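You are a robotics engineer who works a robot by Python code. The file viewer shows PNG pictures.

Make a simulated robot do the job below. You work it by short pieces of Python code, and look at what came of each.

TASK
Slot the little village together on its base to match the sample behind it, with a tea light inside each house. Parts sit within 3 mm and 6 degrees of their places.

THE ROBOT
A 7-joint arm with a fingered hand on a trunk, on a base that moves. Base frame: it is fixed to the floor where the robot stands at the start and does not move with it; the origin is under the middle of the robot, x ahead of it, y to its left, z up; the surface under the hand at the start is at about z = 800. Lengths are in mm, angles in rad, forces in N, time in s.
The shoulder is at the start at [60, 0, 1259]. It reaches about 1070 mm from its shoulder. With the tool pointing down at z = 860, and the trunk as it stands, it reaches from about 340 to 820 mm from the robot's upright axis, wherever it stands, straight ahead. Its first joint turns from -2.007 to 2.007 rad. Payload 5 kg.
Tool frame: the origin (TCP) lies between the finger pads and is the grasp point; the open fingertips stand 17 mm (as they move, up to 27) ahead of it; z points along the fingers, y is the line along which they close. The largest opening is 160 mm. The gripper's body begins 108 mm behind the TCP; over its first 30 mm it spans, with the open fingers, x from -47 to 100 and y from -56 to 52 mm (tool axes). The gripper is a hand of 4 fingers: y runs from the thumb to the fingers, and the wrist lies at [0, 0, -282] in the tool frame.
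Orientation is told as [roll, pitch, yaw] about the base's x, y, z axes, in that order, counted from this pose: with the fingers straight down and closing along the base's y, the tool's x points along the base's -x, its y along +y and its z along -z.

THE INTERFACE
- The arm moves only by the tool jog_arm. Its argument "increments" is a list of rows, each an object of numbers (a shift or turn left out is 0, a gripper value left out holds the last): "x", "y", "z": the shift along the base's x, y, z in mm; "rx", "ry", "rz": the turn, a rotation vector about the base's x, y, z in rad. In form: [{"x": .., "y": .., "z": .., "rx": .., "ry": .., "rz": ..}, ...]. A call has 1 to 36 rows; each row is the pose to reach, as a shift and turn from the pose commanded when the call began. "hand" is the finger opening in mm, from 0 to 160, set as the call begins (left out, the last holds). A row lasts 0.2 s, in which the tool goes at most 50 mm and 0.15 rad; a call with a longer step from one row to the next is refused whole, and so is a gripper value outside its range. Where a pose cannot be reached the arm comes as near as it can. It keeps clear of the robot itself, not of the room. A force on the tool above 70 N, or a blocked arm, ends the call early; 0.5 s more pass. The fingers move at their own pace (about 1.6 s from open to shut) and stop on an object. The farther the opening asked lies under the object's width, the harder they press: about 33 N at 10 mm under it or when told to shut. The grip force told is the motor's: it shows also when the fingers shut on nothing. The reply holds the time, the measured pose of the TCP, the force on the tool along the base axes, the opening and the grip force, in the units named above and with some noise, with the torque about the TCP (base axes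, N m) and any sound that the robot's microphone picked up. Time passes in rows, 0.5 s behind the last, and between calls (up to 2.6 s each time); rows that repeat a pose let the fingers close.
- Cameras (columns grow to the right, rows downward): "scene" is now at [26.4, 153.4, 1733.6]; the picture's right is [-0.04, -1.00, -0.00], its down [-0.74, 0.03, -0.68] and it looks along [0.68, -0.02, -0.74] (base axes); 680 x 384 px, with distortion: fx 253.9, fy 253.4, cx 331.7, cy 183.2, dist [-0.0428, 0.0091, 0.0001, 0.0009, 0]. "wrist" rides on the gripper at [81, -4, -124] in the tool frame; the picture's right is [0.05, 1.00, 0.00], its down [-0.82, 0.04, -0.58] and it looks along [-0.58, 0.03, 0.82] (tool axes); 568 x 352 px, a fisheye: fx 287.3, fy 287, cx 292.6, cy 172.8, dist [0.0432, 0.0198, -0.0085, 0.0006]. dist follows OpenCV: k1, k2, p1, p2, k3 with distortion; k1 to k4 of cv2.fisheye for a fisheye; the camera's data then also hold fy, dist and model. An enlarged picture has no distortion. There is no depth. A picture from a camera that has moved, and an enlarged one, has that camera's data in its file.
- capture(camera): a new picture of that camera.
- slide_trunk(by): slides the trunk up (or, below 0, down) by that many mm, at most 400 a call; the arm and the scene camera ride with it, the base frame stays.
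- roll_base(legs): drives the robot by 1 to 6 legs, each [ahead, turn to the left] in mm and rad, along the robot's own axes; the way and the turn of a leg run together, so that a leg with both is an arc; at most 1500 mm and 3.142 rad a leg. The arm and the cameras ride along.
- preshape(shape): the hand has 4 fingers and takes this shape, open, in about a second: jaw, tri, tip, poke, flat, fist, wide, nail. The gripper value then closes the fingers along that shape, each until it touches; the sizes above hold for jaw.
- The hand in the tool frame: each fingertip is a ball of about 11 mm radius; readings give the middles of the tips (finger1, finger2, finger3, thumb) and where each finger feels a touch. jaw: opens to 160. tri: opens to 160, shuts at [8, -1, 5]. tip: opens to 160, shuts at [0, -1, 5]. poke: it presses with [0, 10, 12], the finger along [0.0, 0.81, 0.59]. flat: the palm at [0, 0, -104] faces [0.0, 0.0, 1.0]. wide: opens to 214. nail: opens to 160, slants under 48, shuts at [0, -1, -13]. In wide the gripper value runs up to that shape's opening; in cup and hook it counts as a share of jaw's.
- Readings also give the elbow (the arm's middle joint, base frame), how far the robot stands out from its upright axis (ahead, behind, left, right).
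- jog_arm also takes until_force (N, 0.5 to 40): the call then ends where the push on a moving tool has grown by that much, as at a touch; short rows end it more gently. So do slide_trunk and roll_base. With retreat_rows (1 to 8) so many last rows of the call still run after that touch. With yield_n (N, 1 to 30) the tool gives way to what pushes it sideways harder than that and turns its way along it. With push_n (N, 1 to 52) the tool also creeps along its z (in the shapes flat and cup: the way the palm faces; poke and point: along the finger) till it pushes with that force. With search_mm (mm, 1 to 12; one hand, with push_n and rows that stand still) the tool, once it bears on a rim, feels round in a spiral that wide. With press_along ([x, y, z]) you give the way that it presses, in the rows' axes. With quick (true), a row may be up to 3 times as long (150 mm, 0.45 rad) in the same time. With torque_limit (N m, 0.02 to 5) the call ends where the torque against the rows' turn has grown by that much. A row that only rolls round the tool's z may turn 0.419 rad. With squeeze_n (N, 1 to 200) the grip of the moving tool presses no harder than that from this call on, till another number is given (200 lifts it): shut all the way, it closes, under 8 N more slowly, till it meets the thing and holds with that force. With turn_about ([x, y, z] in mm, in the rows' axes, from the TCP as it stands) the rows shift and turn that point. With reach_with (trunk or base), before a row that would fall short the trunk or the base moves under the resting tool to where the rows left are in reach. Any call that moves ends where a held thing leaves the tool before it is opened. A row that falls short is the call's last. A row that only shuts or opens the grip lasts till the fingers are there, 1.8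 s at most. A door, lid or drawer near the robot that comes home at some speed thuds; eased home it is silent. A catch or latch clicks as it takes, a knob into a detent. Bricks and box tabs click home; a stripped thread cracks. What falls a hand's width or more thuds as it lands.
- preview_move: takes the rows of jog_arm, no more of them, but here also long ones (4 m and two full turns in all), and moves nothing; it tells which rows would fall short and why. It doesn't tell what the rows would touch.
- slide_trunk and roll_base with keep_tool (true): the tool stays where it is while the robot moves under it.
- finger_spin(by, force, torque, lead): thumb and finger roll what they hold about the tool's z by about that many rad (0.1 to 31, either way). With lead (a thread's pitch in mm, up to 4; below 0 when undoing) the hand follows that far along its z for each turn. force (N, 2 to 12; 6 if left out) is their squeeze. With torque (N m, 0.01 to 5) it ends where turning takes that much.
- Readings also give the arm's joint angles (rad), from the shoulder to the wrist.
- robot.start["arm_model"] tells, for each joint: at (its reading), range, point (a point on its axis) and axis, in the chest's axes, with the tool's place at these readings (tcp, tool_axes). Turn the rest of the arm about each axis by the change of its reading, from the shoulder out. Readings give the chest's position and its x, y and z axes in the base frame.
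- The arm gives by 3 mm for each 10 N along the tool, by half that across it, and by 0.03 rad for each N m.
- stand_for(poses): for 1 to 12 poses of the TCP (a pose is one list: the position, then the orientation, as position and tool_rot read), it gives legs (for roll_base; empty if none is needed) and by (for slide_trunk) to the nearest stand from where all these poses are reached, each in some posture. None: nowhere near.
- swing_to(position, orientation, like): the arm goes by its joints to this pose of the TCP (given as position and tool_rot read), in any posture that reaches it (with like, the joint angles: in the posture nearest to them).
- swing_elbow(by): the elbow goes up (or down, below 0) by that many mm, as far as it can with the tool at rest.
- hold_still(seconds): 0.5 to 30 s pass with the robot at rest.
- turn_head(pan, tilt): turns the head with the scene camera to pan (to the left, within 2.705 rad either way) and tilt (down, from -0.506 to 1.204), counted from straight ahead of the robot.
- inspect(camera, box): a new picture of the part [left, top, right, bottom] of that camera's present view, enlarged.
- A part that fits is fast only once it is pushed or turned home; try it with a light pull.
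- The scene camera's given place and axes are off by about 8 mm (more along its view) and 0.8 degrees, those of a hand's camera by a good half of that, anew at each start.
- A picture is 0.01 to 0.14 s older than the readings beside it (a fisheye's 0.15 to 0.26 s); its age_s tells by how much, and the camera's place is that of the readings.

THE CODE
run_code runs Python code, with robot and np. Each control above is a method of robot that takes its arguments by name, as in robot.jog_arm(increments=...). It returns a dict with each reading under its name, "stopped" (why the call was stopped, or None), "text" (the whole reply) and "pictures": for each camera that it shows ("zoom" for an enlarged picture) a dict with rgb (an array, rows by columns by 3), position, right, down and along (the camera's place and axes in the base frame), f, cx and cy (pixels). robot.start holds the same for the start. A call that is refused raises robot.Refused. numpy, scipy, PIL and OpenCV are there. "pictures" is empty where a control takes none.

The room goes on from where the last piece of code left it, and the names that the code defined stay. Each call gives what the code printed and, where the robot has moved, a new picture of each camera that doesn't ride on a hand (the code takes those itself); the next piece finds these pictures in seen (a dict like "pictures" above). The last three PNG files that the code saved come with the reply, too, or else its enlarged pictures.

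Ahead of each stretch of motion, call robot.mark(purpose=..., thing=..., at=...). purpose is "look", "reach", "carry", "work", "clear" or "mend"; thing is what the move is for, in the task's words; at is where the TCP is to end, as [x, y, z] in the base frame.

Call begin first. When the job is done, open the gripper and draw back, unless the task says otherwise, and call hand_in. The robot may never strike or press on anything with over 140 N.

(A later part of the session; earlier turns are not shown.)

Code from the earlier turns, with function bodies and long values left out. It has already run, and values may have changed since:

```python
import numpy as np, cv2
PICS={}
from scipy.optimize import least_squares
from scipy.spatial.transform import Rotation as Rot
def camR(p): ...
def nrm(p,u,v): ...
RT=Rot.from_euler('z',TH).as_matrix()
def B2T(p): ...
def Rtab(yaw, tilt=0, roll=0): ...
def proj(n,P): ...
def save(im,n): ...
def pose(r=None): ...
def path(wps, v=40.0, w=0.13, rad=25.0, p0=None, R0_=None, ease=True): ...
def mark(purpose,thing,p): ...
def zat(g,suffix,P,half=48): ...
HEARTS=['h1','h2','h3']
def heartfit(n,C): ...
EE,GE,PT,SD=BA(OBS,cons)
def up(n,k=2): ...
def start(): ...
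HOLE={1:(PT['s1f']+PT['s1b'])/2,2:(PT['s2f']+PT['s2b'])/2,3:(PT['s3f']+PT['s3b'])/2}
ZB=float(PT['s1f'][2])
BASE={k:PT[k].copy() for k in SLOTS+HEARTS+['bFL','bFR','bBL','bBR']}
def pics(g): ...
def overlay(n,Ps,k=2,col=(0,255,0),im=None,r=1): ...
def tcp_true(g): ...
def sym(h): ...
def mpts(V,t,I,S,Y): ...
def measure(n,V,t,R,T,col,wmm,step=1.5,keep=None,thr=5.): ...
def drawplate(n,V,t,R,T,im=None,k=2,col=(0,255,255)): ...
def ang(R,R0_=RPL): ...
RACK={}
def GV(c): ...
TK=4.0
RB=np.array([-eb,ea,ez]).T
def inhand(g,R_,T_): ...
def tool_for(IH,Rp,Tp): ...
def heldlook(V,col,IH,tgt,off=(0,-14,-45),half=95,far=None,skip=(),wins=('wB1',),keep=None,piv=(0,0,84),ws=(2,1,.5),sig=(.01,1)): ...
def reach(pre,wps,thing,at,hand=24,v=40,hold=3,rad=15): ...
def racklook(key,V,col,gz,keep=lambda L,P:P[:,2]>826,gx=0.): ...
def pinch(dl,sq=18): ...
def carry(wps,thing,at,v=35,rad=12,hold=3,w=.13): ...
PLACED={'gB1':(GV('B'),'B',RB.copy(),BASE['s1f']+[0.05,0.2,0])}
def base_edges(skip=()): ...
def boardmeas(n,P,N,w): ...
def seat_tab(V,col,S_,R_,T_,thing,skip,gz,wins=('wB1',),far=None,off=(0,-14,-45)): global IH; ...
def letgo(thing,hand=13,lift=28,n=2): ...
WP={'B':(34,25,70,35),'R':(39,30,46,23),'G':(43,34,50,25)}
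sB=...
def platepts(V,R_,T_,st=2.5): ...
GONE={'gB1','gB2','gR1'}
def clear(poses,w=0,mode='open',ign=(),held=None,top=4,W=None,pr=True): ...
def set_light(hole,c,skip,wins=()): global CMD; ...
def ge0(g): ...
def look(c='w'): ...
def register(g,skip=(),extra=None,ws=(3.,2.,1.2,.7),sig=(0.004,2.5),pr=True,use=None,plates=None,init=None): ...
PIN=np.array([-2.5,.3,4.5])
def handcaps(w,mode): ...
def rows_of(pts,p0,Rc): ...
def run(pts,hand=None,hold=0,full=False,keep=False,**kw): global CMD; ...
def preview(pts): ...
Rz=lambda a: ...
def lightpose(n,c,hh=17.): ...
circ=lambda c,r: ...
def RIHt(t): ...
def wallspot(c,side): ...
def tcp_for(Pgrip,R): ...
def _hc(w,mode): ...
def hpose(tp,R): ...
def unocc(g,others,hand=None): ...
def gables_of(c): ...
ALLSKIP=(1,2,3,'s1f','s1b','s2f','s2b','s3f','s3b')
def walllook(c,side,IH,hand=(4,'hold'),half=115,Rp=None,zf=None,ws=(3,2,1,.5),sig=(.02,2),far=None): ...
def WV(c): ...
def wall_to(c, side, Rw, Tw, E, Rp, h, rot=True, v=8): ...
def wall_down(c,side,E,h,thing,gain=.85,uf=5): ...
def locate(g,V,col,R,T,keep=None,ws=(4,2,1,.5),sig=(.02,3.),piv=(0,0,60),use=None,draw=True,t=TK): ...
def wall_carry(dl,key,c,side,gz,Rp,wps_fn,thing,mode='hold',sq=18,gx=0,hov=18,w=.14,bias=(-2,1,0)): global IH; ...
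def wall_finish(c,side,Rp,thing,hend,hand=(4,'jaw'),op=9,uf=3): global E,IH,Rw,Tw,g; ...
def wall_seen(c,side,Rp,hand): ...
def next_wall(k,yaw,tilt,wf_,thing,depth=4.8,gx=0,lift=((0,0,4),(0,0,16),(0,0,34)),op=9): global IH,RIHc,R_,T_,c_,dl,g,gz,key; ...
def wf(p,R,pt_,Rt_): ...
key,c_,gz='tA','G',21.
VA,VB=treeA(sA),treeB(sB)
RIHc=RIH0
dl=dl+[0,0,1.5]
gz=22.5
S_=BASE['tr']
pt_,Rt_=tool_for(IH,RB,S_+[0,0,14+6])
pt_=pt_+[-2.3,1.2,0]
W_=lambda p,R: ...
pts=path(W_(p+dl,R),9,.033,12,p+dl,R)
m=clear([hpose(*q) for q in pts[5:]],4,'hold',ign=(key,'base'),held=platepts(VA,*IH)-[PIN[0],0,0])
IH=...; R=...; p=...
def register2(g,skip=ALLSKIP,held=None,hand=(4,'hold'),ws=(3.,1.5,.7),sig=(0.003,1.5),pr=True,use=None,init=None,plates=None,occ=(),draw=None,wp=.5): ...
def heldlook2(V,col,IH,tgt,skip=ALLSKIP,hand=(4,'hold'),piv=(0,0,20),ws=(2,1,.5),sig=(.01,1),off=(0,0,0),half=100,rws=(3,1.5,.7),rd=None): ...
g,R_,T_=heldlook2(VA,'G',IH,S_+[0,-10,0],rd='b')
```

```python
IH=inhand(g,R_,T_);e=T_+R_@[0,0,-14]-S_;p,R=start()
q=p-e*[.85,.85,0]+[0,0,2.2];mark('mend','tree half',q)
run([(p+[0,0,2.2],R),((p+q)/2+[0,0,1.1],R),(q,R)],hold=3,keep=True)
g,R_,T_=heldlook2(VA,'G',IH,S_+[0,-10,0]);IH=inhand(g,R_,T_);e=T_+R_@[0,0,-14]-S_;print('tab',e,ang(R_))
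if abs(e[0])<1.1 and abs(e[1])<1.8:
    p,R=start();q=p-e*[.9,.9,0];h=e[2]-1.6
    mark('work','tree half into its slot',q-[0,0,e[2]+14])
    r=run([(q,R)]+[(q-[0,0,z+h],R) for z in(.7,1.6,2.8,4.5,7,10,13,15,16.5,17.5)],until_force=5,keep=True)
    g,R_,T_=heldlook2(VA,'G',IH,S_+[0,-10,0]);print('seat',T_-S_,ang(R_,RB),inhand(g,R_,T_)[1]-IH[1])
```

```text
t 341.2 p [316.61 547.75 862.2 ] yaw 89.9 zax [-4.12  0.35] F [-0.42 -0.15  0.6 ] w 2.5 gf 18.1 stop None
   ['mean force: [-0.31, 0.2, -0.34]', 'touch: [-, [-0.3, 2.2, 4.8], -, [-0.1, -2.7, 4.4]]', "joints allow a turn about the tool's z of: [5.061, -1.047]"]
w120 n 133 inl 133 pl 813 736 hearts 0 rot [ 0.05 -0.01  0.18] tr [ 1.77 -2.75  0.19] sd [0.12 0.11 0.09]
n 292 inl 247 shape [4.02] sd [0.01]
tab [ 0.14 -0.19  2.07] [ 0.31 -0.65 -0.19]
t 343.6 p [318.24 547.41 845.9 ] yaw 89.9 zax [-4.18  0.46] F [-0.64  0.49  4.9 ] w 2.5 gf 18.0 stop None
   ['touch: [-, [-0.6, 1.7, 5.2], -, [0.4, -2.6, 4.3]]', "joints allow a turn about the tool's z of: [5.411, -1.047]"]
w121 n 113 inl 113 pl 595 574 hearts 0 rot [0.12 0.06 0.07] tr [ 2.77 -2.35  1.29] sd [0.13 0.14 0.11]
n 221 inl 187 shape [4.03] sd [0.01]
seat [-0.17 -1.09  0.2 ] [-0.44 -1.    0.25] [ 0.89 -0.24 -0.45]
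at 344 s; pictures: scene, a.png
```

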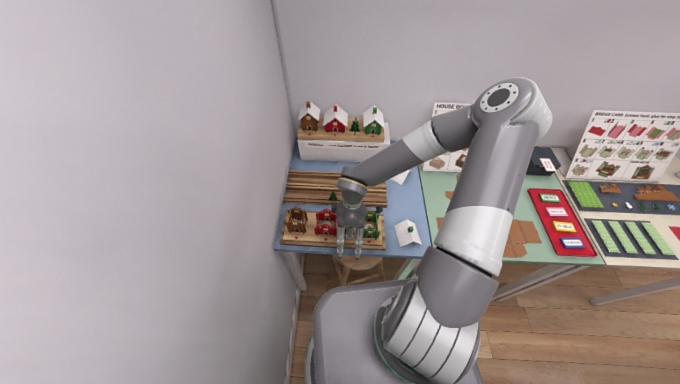

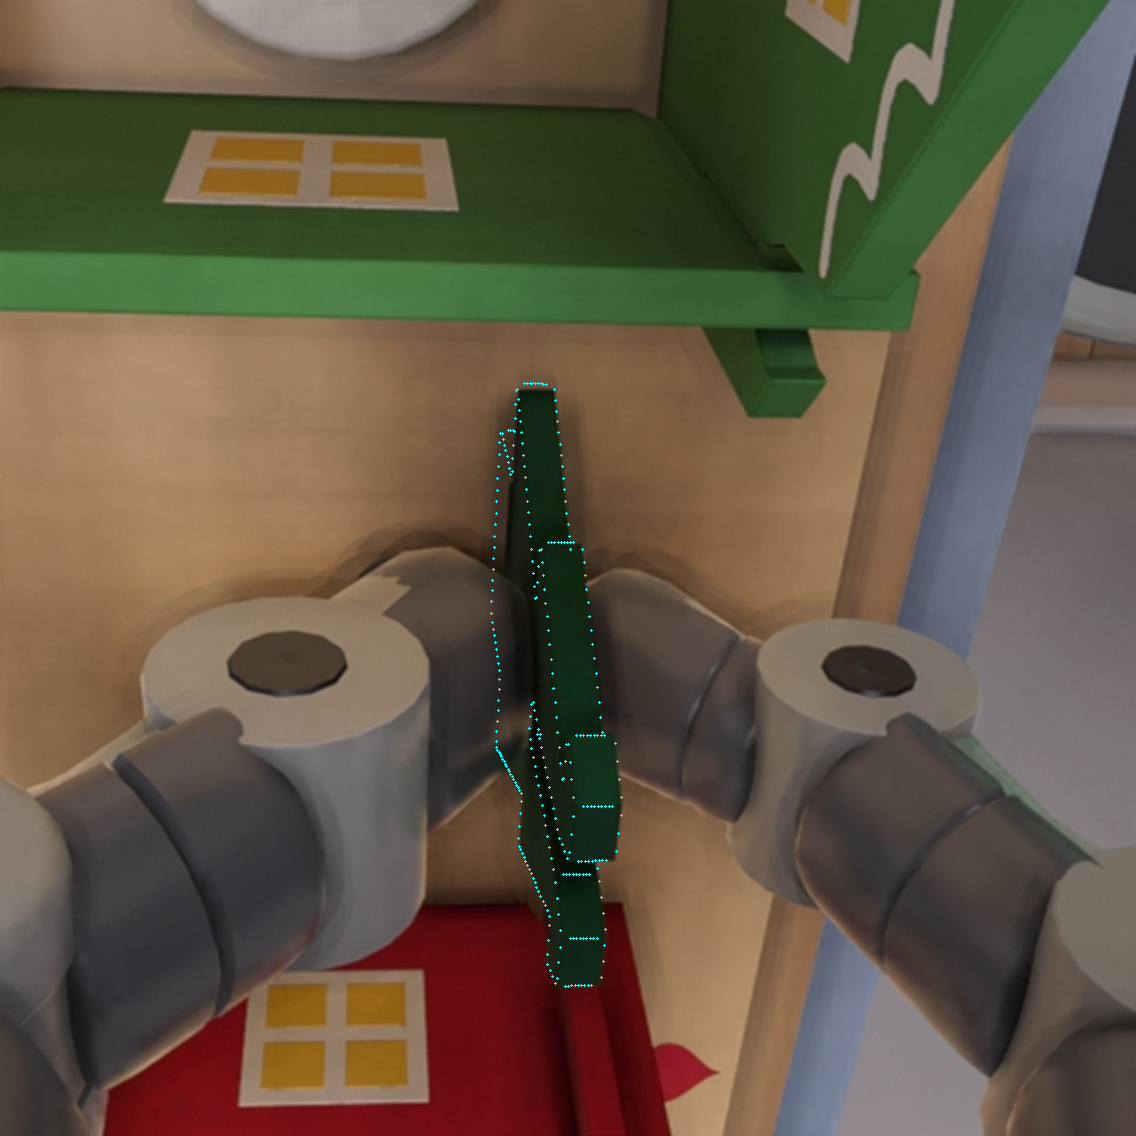

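```python
PLACED[key]=(VA,'G',RB,BASE['tr'])
p,R=letgo('tree half',hand=14)
run([(p+[0,0,z],R) for z in(3,12,30,52)],hand=14,keep=True)
key,c_,gz='tB','G',64.
RACK[key]=(RACK[key][0],RACK[key][1]*[1,1,0]+[0,0,802.3])
R_,T_=RACK[key];IH=(RIHc,PIN*[1,.3,1]-RIHc@[0,0,gz]);tp,_=tool_for(IH,R_,T_);tR=Rtab(90,0,-4.4)
p,R=start()
wps=[(p+[4,0,30],R),(np.array([420,556,940.]),tR),(tp+[0,-4,66],tR),(tp+[0,0,50],tR)]
pts=path(wps,10,.033,15,p,R);m=clear([hpose(*q) for q in pts[1:]],20,'open')
clear([hpose(tp+[0,0,z],tR) for z in(50,40,30,20,10,0)],20,'open',ign=(key,));clear([hpose(tp+[0,0,z],tR) for z in(50,40,30,20,10,0)],4,'hold',ign=(key,));clear([hpose(tp+[0,0,z],tR) for z in(50,40,30,20,10,0)],4,.5,ign=(key,))
```

```text
t 345.3 p [316.69 546.83 843.9 ] yaw 89.8 zax [-4.29  0.42] F [-0.78  0.06  0.  ] w 14.6 gf 0.1 stop None
   ['mean force: [-0.04, -0.05, 1.09]', "joints allow a turn about the tool's z of: [5.411, -1.047]"]
t 346.6 p [318.74 546.64 897.1 ] yaw 89.9 zax [-4.12  0.35] F [ 0.14 -0.28 -0.4 ] w 14.6 gf 0.0 stop None
   ["joints allow a turn about the tool's z of: [5.061, -0.873]"]
  clr [('PtA', 14.4, [0, -22, 4], 0), ('tB', 24.9, [0, -22, 4], 23), ('PgR2', 33.9, [-30, 126, -12], 23), ('PgR1', 34.7, [-30, 126, -12], 23)]
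  clr [('PgR2', -0.5, [-30, 104, -34], 5), ('PgR1', 17.2, [-30, 126, -12], 5), ('PwR2', 18.3, [30, 126, -12], 5), ('PwR1', 21.4, [-30, 126, -12], 5)]
  clr [('PgR2', -11.0, [-30, 93, 2], 3), ('PwR2', 3.2, [30, 94, 6], 5), ('PwR1', 8.7, [-30, 94, 6], 5), ('TL2', 25.5, [-30, 94, 6], 5)]
  clr [('PgR2', -9.8, [-30, 101, -19], 5), ('PwR2', 9.4, [30, 110, -3], 5), ('PwR1', 13.6, [-30, 110, -3], 5), ('TL2', 23.5, [-30, 110, -3], 5)]
at 347 s; pictures: scene
```

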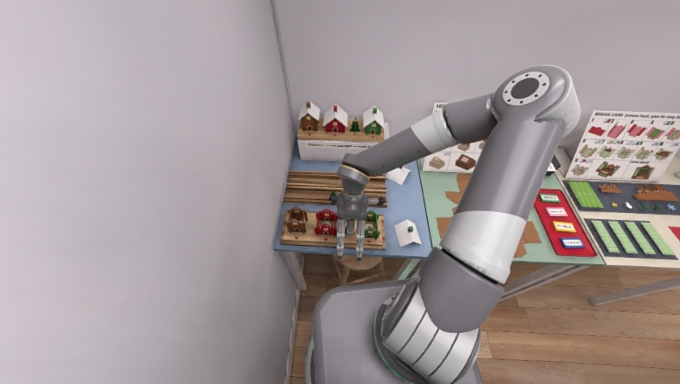

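```python
RACK[key]=(Rz(180)@RACK[key][0],RACK[key][1])
R_,T_=RACK[key];IH=(RIHc,PIN*[1,.3,1]-RIHc@[0,0,gz]);tp,_=tool_for(IH,R_,T_);tR=Rtab(-90,0,-4.4)
for Rp_ in(Rz(90)@RB,Rz(-90)@RB):
    pt_,Rt_=tool_for(IH,Rp_,BASE['tr']);print('place');clear([hpose(pt_+[0,0,z],Rt_) for z in(40,20,7)],4,'hold',ign=(key,));clear([hpose(pt_+[0,0,z],Rt_) for z in(40,20,7)],12,'open',ign=(key,))
clear([hpose(tp+[0,0,z],tR) for z in(50,40,30,20,10,0)],20,'open',ign=(key,));clear([hpose(tp+[0,0,z],tR) for z in(50,40,30,20,10,0)],4,'hold',ign=(key,))
p,R=start()
wps=[(p+[4,0,40],R),(np.array([410,570,955.]),Rtab(0,0,-4.4)),(tp+[-4,-4,70],Rtab(-82,0,-4.4)),(tp+[0,0,50],tR),(tp+[0,0,36],tR)]
pts=path(wps,10,.035,15,p,R);m=clear([hpose(*q) for q in pts[1:]],20,'open')
r=None
if m>5:
    pts=path(wps,40,.14,15,p,R)
    if preview(pts): mark('reach','second tree half',tp);r=run(pts,hand=20,hold=3,full=True)
if r is not None and not r['stopped']:
    g,R_,T_,dl=racklook(key,VB,c_,gz,keep=lambda L,P:P[:,2]>821)
    gs=look('s');n=zat(gs,'a',BASE['tr']+[10,0,30],40);zat(gs,'b',HOLE[1],57);register2(gs,plates=[k for k in PLACED if k!='tA'])
    q=locate(gs,VA,'G',RB,BASE['tr'],keep=lambda L,P:P[:,2]>ZB-.2,draw=False,ws=(1.5,.8,.5),sig=(.02,.005,.005,1,.15,.3),piv=(0,0,0));print(q[1]-BASE['tr'],ang(q[0]));save(drawplate(n,VA,TK,*q),'b');PLACED['tA']=(VA,'G',q[0],q[1]*[1,1,0]+[0,0,ZB])
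```

```text
place
  clr [('PtA', 1.7, [0, -13, 4], 2), ('PgG2', 6.0, [-30, 94, 6], 2), ('PgG1', 13.2, [30, 94, 6], 2), ('PwG2', 15.0, [30, 94, 6], 2)]
  clr [('PtA', 2.8, [0, -17, 4], 2), ('PgR1', 22.4, [0, -17, 4], 2), ('PgG2', 23.5, [0, 16, 6], 2), ('PwR2', 26.9, [0, -17, 4], 2)]
place
  clr [('PtA', 1.7, [0, -13, 4], 2), ('PgR1', 8.6, [30, 93, 2], 2), ('PgR2', 8.7, [-30, 93, 2], 2), ('PgG2', 24.4, [0, -13, 4], 2)]
  clr [('PtA', 2.8, [0, -17, 4], 2), ('PgG2', 20.7, [0, -17, 4], 2), ('PwG1', 24.7, [0, -17, 4], 2), ('PgR1', 25.2, [0, 16, 6], 2)]
  clr [('PgR2', 23.0, [0, -57, -52], 5), ('rail1', 37.2, [0, -22, 4], 5), ('PwR2', 40.4, [0, -45, -36], 5), ('rail2', 46.8, [0, 20, 6], 5)]
  clr [('PgR2', 27.5, [0, -51, -50], 5), ('rail1', 36.8, [0, -13, 4], 5), ('rail3', 40.7, [-30, 94, 6], 5), ('PwR2', 44.1, [0, -43, -39], 5)]
  clr [('tB', 14.0, [0, -22, 4], 97), ('PtA', 14.3, [0, -22, 4], 0), ('PgR1', 40.8, [0, 20, 6], 0), ('PgG2', 41.1, [0, 20, 6], 0)]
t 352.3 p [463.59 616.56 905.2 ] yaw -90.5 zax [ 4.52 -0.09] F [ 0.21 -0.07 -0.1 ] w 19.2 gf 0.1 stop None
   ['mean force: [0.22, -0.24, 0.12]', "joints allow a turn about the tool's z of: [4.014, -4.014]"]
   tips [[30.7, 123.7, -14.7], [-0.1, 19.9, 5.6], [-29.8, 122.1, -12.0], [-0.3, -23.3, 4.2]] q [0.363, 0.913, 0.698, 1.901, -1.237, 0.761, 0.969] elbow [ 285.06  395.8  1472.3 ] chestz 1261.8
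n 140 inl 125 shape [3.97] sd [0.03]
w122 rack shift [ 0.18 -0.35 -0.73] [  0.3   -0.44 179.76] move [ -0.24  -1.57 -34.47]
s223 n 367 inl 367 pl 2191 1877 hearts 4 rot [ 0.02 -0.05  0.04] tr [-0.17 -0.81 -0.53] sd [0.5  0.55 0.14]
n 219 inl 215 shape [3.97] sd [0.04]
[-0.2  -0.5  -0.41] [-0.07  0.   -0.12]
at 352 s; pictures: scene, a.png, b.png
```

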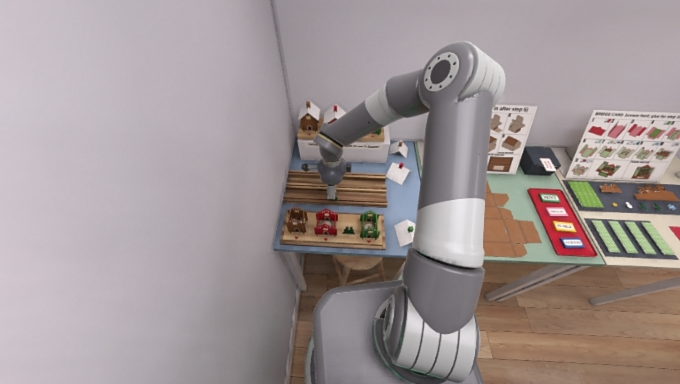

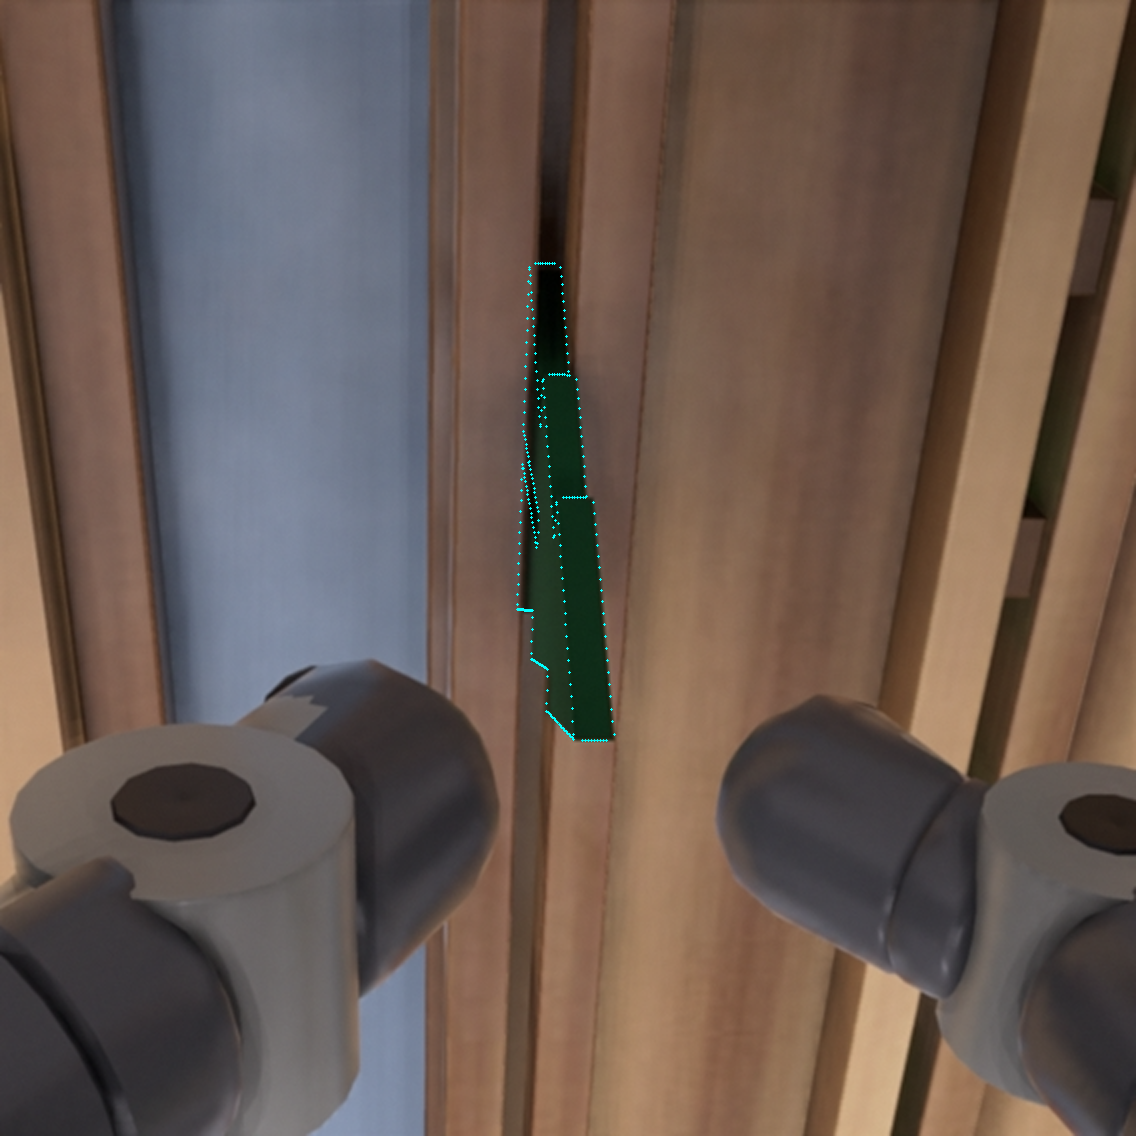

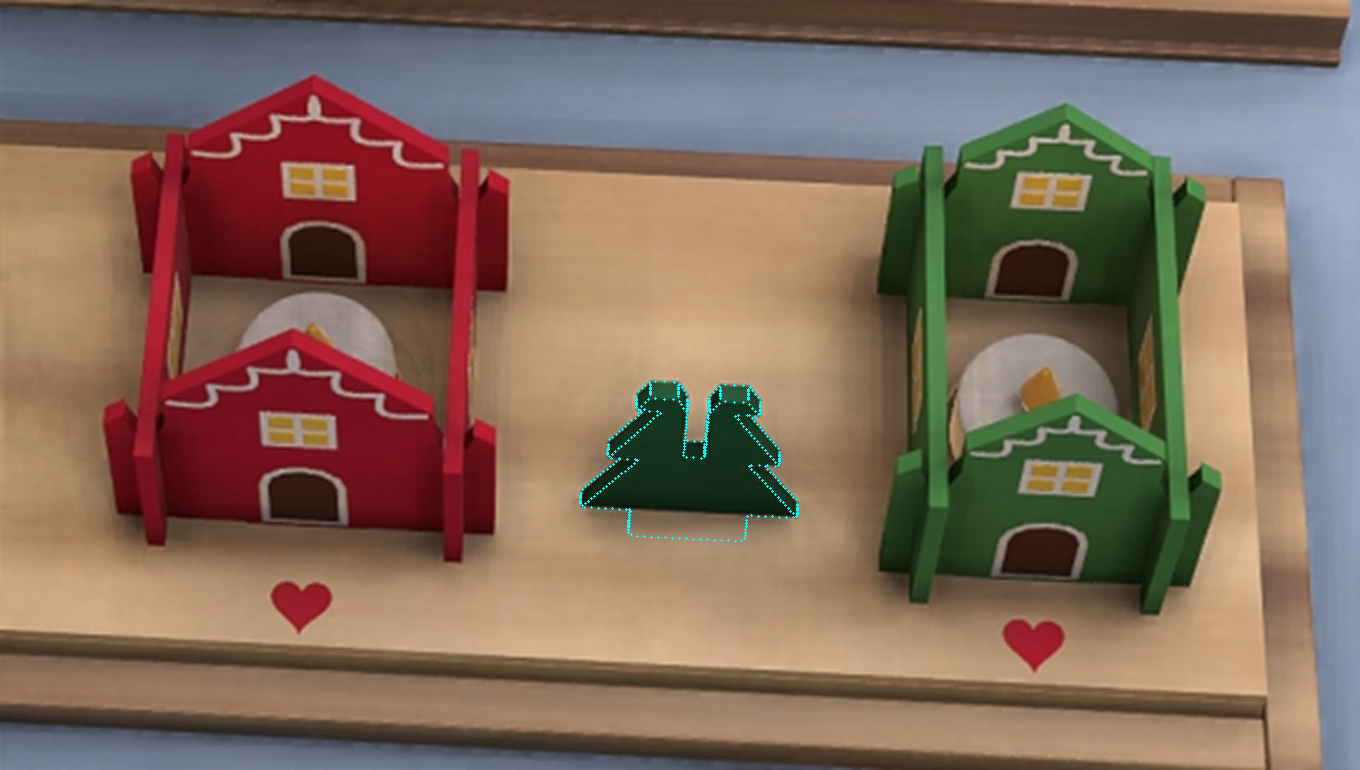

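```python
def treeB(s): return sym([(2.3,s[7]),(2.3,5.1),(4.3,0),(s[0],0),(s[1],s[2]),(s[3],s[2]),(s[4],s[5]),(s[6],s[5]),(0,s[8])])
VB=treeB(sB);Rp=Rz(90)@RB
IH=(RIHc,PIN*[1,.3,1]-RIHc@[0,0,gz]);S_=PLACED['tA'][3];pt_,Rt_=tool_for(IH,Rp,S_+[0,0,64]);pt_=pt_+[-4,-.5,0]
W_=lambda p,R:[(p+[0,0,44],R),(p+[-3,-8,88],R),(np.array([400,562,985.]),Rtab(-140,0,-4.4)),(pt_+[8,0,22],Rtab(-175,0,-4.4)),(pt_+[0,0,10],Rt_),(pt_,Rt_)]
p,R=start();pts=path(W_(p+dl,R),9,.033,12,p+dl,R);m=clear([hpose(*q) for q in pts[5:]],4,'hold',ign=(key,'base'),held=platepts(VB,*IH)-[PIN[0],0,0])
def treelook(ws=(2,1,.5),sig=(.012,1)):
    global g,R_,T_,IH
    g,R_,T_=heldlook2(VB,'G',IH,S_+[0,0,40],skip=ALLSKIP+('tr',),piv=(0,0,gz),ws=ws,sig=sig,off=(0,0,-35),half=90);IH=inhand(g,R_,T_)
    o2=[(v[0],v[2],v[3]) for kk,v in PLACED.items() if kk!='tA']+[(VB,R_,T_)]
    Rg,Tg=locate(g,VA,'G',PLACED['tA'][2],S_,keep=unocc(g,o2,(4,'hold')),sig=(.01,.002,.004,.6,.5,.3),piv=(0,0,0),ws=(1.5,.8,.5),use=[g+'_a',g+'_b'],draw=False)
    im=drawplate(g+'_b',VB,TK,R_,T_);save(drawplate(g+'_b',VA,TK,Rg,Tg,im=im,col=(255,255,0)),'b')
    e1=T_-(Tg+Rg@[0,0,28]);e2=T_+R_@[0,0,29]-(Tg+Rg@[0,0,50]);E=np.array([[e1[0],e2[1],e1[1],e1[2]+28]]);print('tA',Tg-S_,ang(Rg),'E',E,'ang',ang(R_,Rp),'grip',IH[0].T@(PIN-IH[1]));return E
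if m>4 and pinch(dl):
    p,R=start();r=carry(W_(p,R),'second tree half',pt_-[0,0,64],w=.14);GONE.add(key)
    E=treelook(ws=(4,2,1,.5),sig=(.03,2))
```

```text
clr [('PtA', 8.1, 'held', 56), ('rail1', 27.4, 'held', 0), ('PgG2', 41.8, 'held', 56), ('table', 43.6, 'held', 0)]
t 354.2 p [464.04 614.02 873.1 ] yaw -90.4 zax [4.52 0.03] F [-1.06  0.2  -0.8 ] w 19.2 gf 0.1 stop None
   ["joints allow a turn about the tool's z of: [3.84, -4.014]"]
t 355.7 p [464.18 613.74 873.1 ] yaw -90.3 zax [ 4.52 -0.08] F [ 0.92 -0.49 -0.4 ] w 0.1 gf 18.1 stop None
   ['mean force: [0.05, 0.02, 0.13]', 'touch: [-, [0.4, 1.7, 5.2], -, [0.8, -2.2, 3.6]]', "joints allow a turn about the tool's z of: [3.84, -4.014]"]
['touch: [-, [0.4, 1.7, 5.2], -, [0.8, -2.2, 3.6]]']
t 359.6 p [319.93 548.7  955.5 ] yaw -179.6 zax [-0.26 -4.58] F [0.28 0.43 0.6 ] w 0.0 gf 18.2 stop None
   ['mean force: [0.04, -0.04, 0.0]', 'touch: [-, [0.0, 2.2, 4.6], -, [0.2, -2.1, 5.3]]', "joints allow a turn about the tool's z of: [2.793, -5.585]"]
   tips [[29.7, 94.5, 3.7], [-0.3, 9.5, 6.2], [-29.7, 93.9, 4.8], [-0.7, -11.4, 3.9]] q [0.307, 0.536, 0.548, 2.318, -0.906, 0.592, 2.447] elbow [ 189.33  426.07 1581.8 ] chestz 1262.4
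w124 n 185 inl 185 pl 1710 1531 hearts 0 rot [-0.01 -0.03  0.  ] tr [ 4.08 -0.32 -0.07] sd [0.17 0.13 0.06]
n 289 inl 256 shape [4.03] sd [0.02]
n 312 inl 253 shape [3.94] sd [0.02]
tA [0.09 0.02 0.4 ] [ 0.02 -0.07 -0.14] E [[ 0.1   0.92  1.74 64.06]] ang [1.65 0.77 0.61] grip [ 0.58 -0.49 65.28]
at 360 s; pictures: scene, a.png, b.png
```

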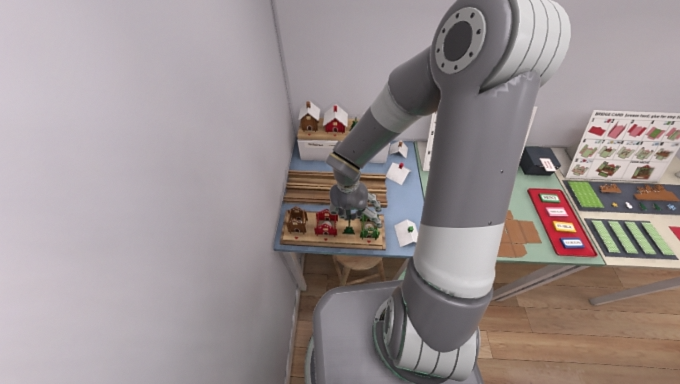

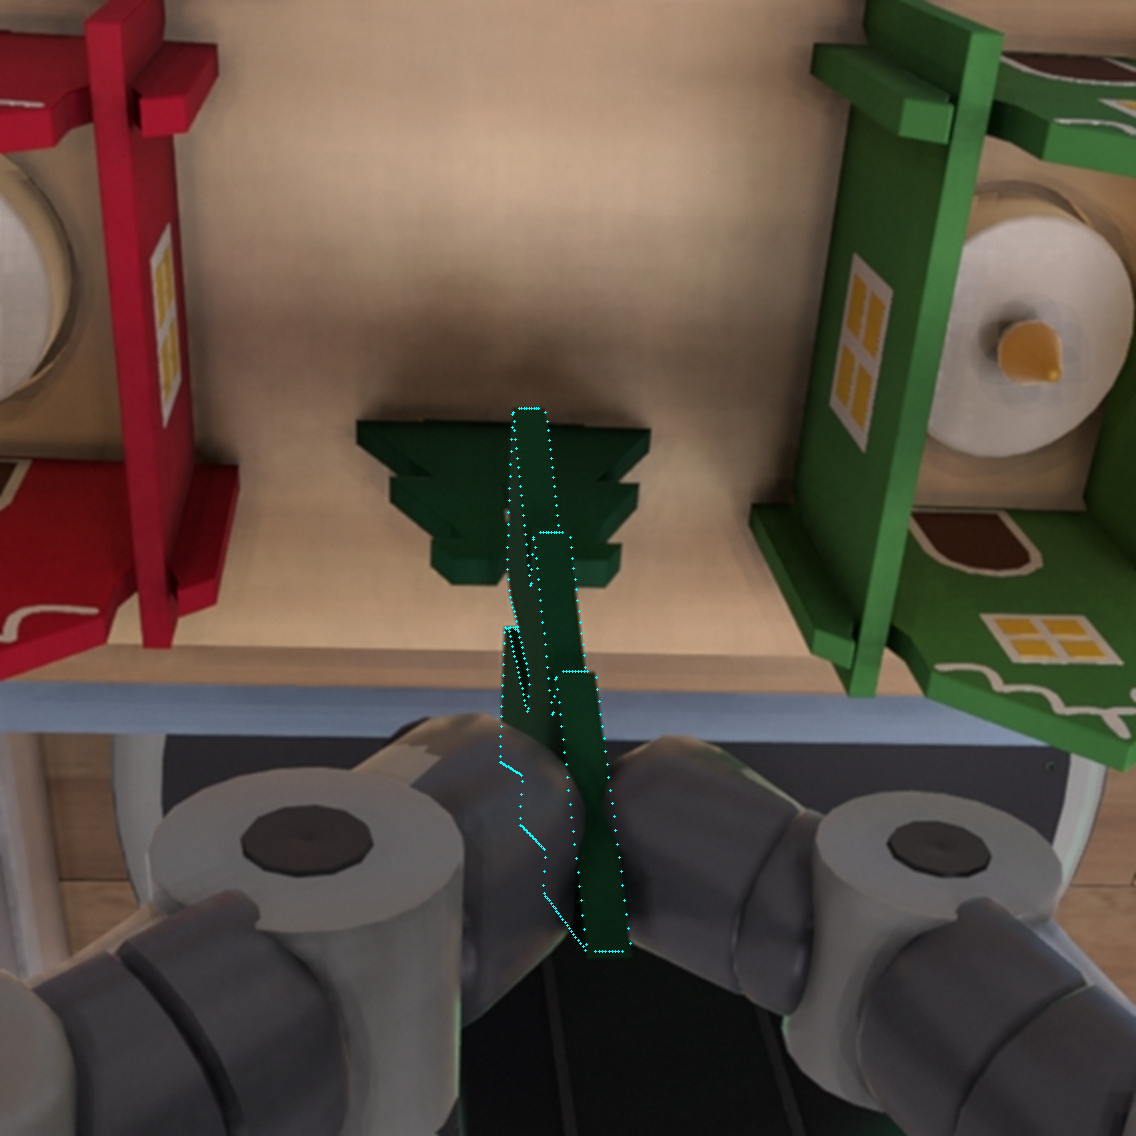

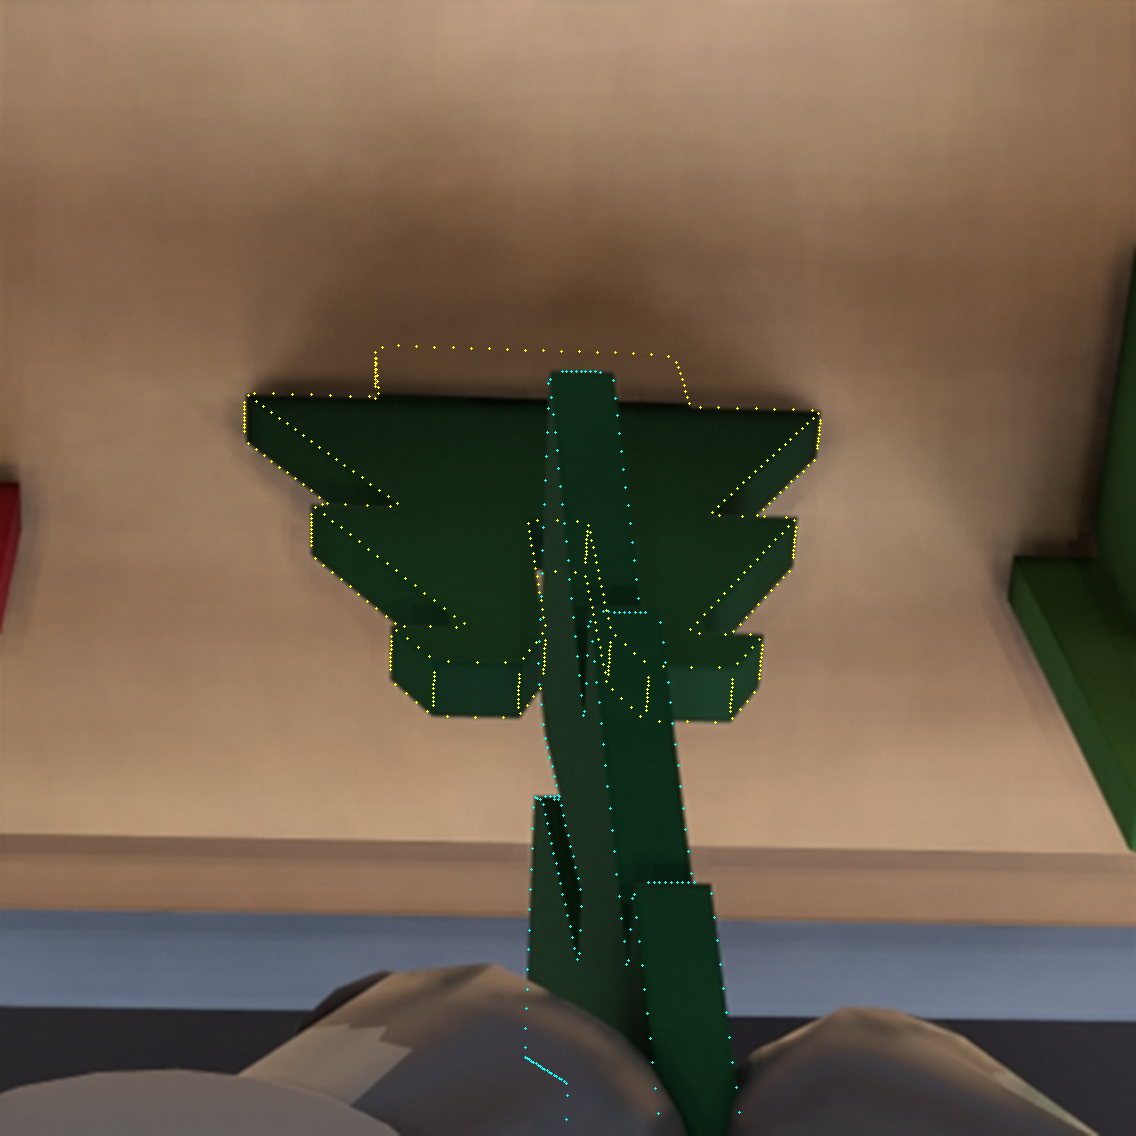

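```python
WP['T']=(24,0,56,28)
wall_to('T',0,R_,T_,E,Rp,35);E=treelook()
ok=False
if np.abs(E[:,:3]).max()<2.4 and np.abs(ang(R_,Rp)).max()<2:
    r=wall_down('T',0,E,8.0,'second tree half',uf=3);E=treelook(sig=(.015,1))
    ok=E[0,3]<12 and np.abs(E[:,:2]).max()<1.2
if ok:
    letgo('second tree half',hand=10)
    g=look();n=zat(g,'a',S_+[0,0,45],90);zat(g,'c',S_+[60,0,0],150);register2(g,skip=ALLSKIP+('tr',),hand=(10,'open'),plates=[k for k in PLACED if k!='tA'])
    q=locate(g,VB,'G',Rp,S_,keep=unocc(g,[(v[0],v[2],v[3]) for v in PLACED.values()],(10,'open')),ws=(2,1,.5),sig=(.02,1.5),piv=(0,0,28));print('rests',q[1]-S_,ang(q[0],Rp))
```

```text
t 361.0 p [319.5  548.55 925.4 ] yaw 179.4 zax [ 0.39 -6.24] F [0.14 0.43 0.1 ] w 0.0 gf 17.9 stop None
   ['mean force: [0.06, 0.21, 0.1]', 'touch: [-, [0.6, 2.4, 4.5], -, [-0.1, -2.1, 4.9]]', "joints allow a turn about the tool's z of: [2.618, -5.76]"]
w125 n 124 inl 124 pl 1543 1422 hearts 0 rot [-0.04  0.01  0.09] tr [4.28 1.16 1.92] sd [0.17 0.14 0.06]
n 257 inl 226 shape [4.03] sd [0.02]
n 330 inl 281 shape [3.91] sd [0.02]
tA [0.08 0.04 0.29] [ 0.1  -0.29 -0.17] E [[ 0.69 -0.53 -0.59 35.16]] ang [-0.06  0.01 -0.28] grip [ 0.6  -0.5  65.49]
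t 363.4 p [318.02 548.33 898.6 ] yaw 179.4 zax [ 0.39 -6.12] F [-0.79  0.91  0.  ] w 0.0 gf 18.6 stop None
   ['touch: [-, [0.2, 1.3, 5.0], -, [0.2, -1.5, 5.3]]', "joints allow a turn about the tool's z of: [2.443, -5.76]"]
w126 n 51 inl 51 pl 1100 984 hearts 0 rot [-0.08 -0.    0.09] tr [5.25 0.21 0.54] sd [0.18 0.17 0.08]
n 219 inl 196 shape [3.96] sd [0.02]
n 222 inl 192 shape [3.84] sd [0.03]
tA [0.41 0.07 0.33] [ 0.07  0.02 -0.23] E [[ 0.75 -0.06 -0.11 10.89]] ang [-0.04 -0.13 -0.24] grip [-0.63 -0.87 62.84]
t 365.1 p [317.88 548.19 898.8 ] yaw 179.4 zax [ 0.39 -6.24] F [-0.56 -0.43 -0.1 ] w 8.9 gf 0.0 stop None
   ['mean force: [-0.21, -0.31, 0.0]', "joints allow a turn about the tool's z of: [2.443, -5.76]"]
w127 n 50 inl 50 pl 744 678 hearts 0 rot [-0.12 -0.05  0.1 ] tr [ 5.4   0.02 -0.45] sd [0.21 0.18 0.09]
n 91 inl 83 shape [3.95] sd [0.03]
rests [ 0.61 -0.09 -0.57] [-0.03 -0.56  1.22]
at 365 s; pictures: scene, b.png, a.png
```

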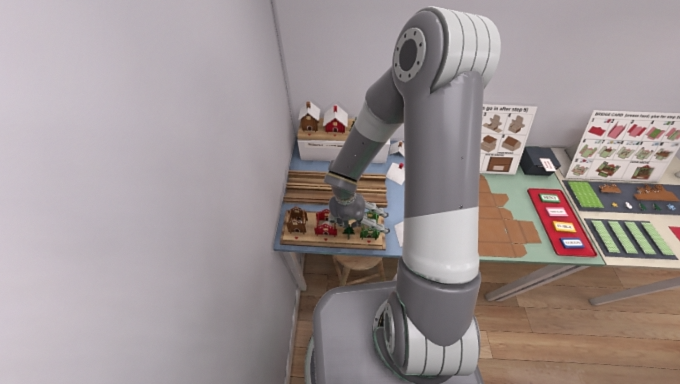

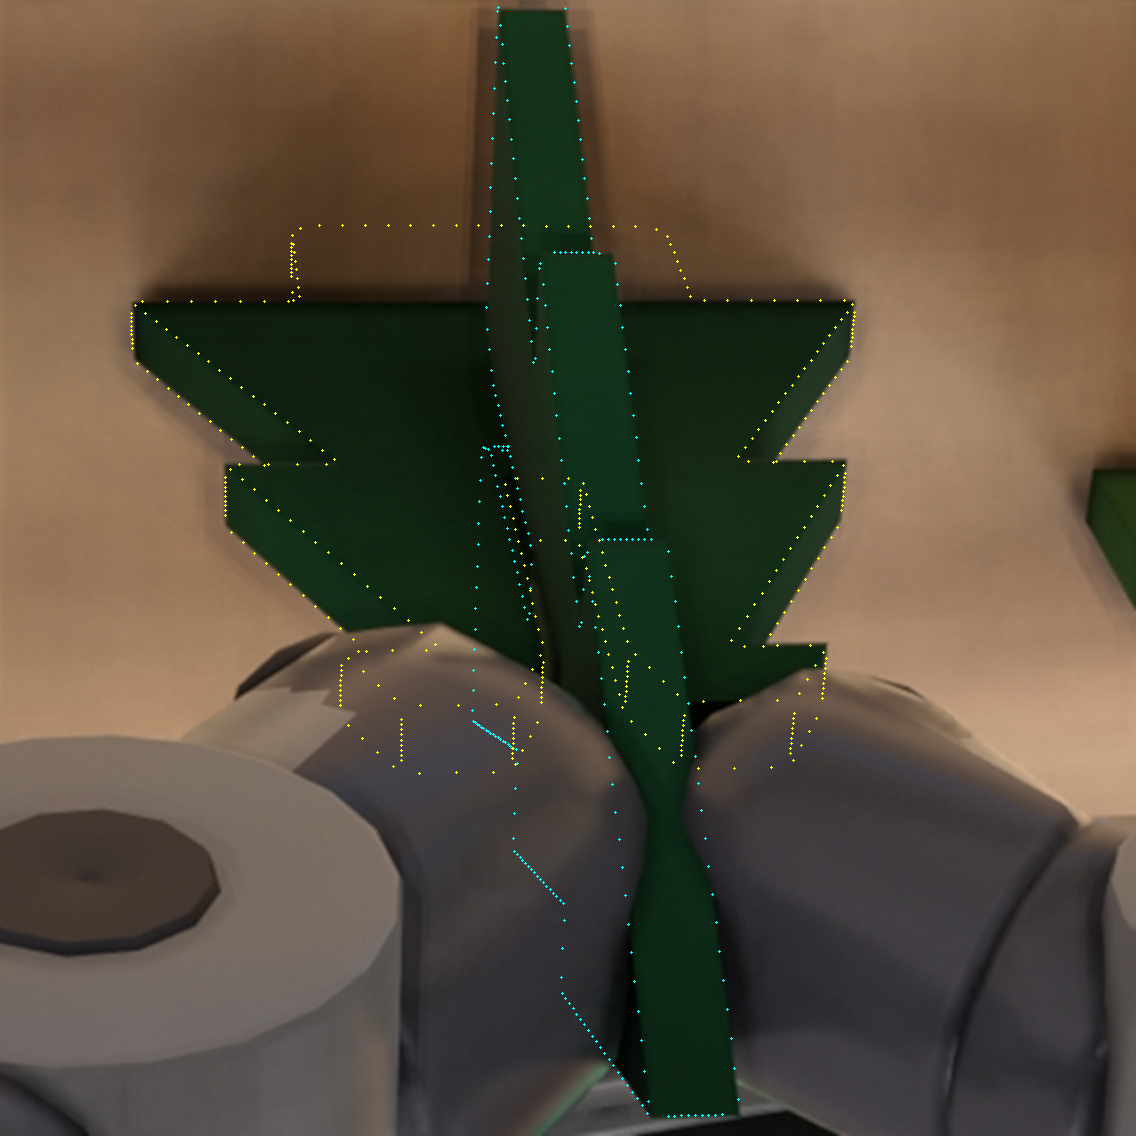

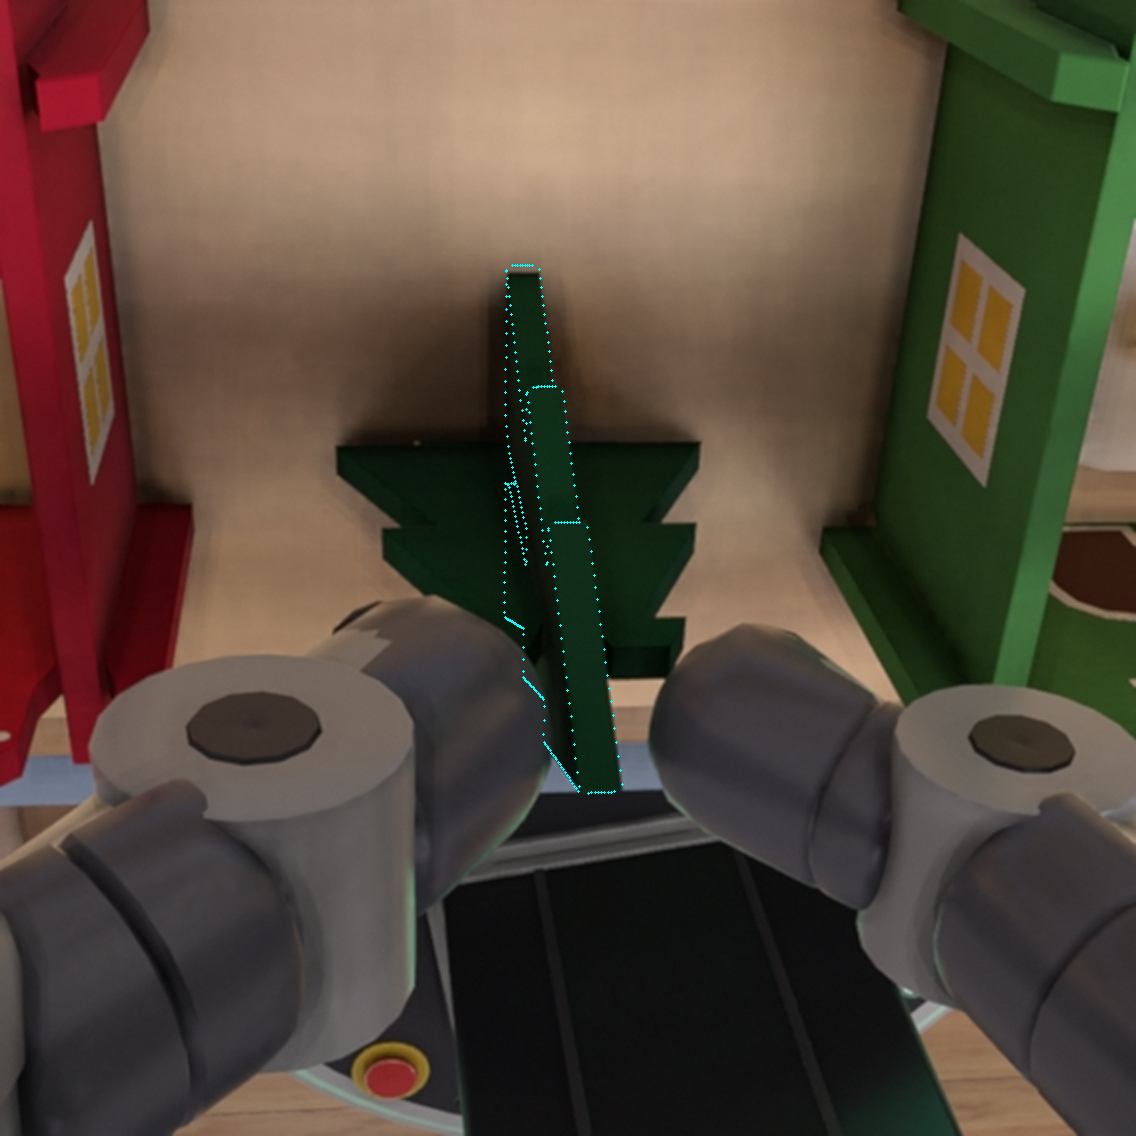

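```python
PLACED['tB']=(VB,'G',q[0],S_.copy())
print({k:PT[k].round(1) for k in PT if k[:2] in('gc','rc','bc','gR','rR','bR')})
cG=(PT['gRF']+PT['gRB'])/2;u=PT['gRB']-PT['gRF'];yawG=np.degrees(np.arctan2(u[1],u[0]));print(cG,yawG,np.linalg.norm(u))
tR=Rtab(yawG-180,0,-3.3);tp=tcp_for(cG+[0,0,9],tR)
p,R=start()
run([(p+[0,0,z],R) for z in(4,16,32)],hand=10,keep=True)
p,R=start()
wps=[(p+[0,-6,16],R),(tp+[0,22,92],tR),(tp+[0,0,66],tR),(tp+[0,0,45],tR)]
pts=path(wps,10,.033,15,p,R);m=clear([hpose(*q) for q in pts[1:]],30,'open')
clear([hpose(tp+[0,0,z],tR) for z in(20,0)],30,'open',ign=('roofG',));clear([hpose(tp+[0,0,z],tR) for z in(20,0)],13,'hold',ign=('roofG',))
r=None
if m>5: r=reach(None,wps,'green roof',tp,hand=30)
if r is not None and not r['stopped']:
    g=look();n=zat(g,'a',cG+[0,0,-10],130);save(up(n),'a')
    gs=look('s');ns=zat(gs,'a',np.array([760,590,1000.]),57);save(up(ns),'b')
```

```text
{'bR1': array([735.4, 322.5, 840.5]), 'bR2': array([805.4, 306.7, 841.7]), 'bc1': array([762.9, 310.7, 858.7]), 'bc2': array([765.5, 322.8, 858.4]), 'bc3': array([778. , 319.4, 859. ]), 'bc4': array([775.6, 306.5, 859.1]), 'gR1': array([594.5, 656.4, 865.3]), 'gR2': array([528.7, 437.8, 865.6]), 'gRB': array([378.3, 328.3, 842.2]), 'gRF': array([290.6, 313. , 840. ]), 'gc1': array([339.9, 328.5, 859.5]), 'gc2': array([342.2, 315. , 858.8]), 'gc3': array([329.6, 312.7, 858.2]), 'gc4': array([327.2, 326.1, 858.1]), 'rR1': array([610.9, 292.8, 848.4]), 'rR2': array([655.2, 360.8, 849.8]), 'rc1': array([625.2, 325.1, 865.5]), 'rc2': array([631.4, 336.2, 866.2]), 'rc3': array([641.7, 328.8, 867.4]), 'rc4': array([635.5, 317.6, 866.4])}
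[334.45 320.6  841.07] 9.885311022716246 89.0966063657581
t 366.2 p [316.9  546.76 930.8 ] yaw 179.4 zax [ 0.39 -6.24] F [ 0.56  0.43 -0.1 ] w 9.0 gf 0.0 stop None
   ["joints allow a turn about the tool's z of: [2.618, -5.76]"]
  clr [('PtB', 22.5, [0, -27, 4], 0), ('PgG2', 24.1, [0, -27, 4], 11), ('roofG', 27.6, [0, -27, 4], 29), ('PtA', 40.3, [0, -27, 4], 0)]
  clr [('table', 36.2, [0, -27, 4], 1), ('PgG2', 51.9, [0, -60, -54], 1), ('PwG2', 56.4, [0, -60, -54], 1), ('frame', 60.0, [0, -27, 4], 1)]
  clr [('table', 36.7, [0, -18, 4], 1), ('PgG2', 56.0, [0, -55, -52], 1), ('PwG2', 60.5, [0, -55, -52], 1), ('frame', 68.3, [0, -20, 0], 1)]
t 368.5 p [338.75 320.74 901.8 ] yaw -170.3 zax [ 0.69 -3.37] F [-0.14  0.28 -0.5 ] w 29.5 gf 0.0 stop None
   ['mean force: [0.17, -0.43, -0.36]', "joints allow a turn about the tool's z of: [3.316, -5.061]"]
   tips [[29.5, 125.0, -15.1], [-0.2, 24.8, 6.8], [-30.3, 124.5, -15.0], [0.0, -28.6, 4.4]] q [0.777, 0.656, 0.382, 2.288, -1.065, 0.398, 1.918] elbow [ 184.1   296.48 1547.5 ] chestz 1262.5
at 369 s; pictures: scene, a.png, b.png
```

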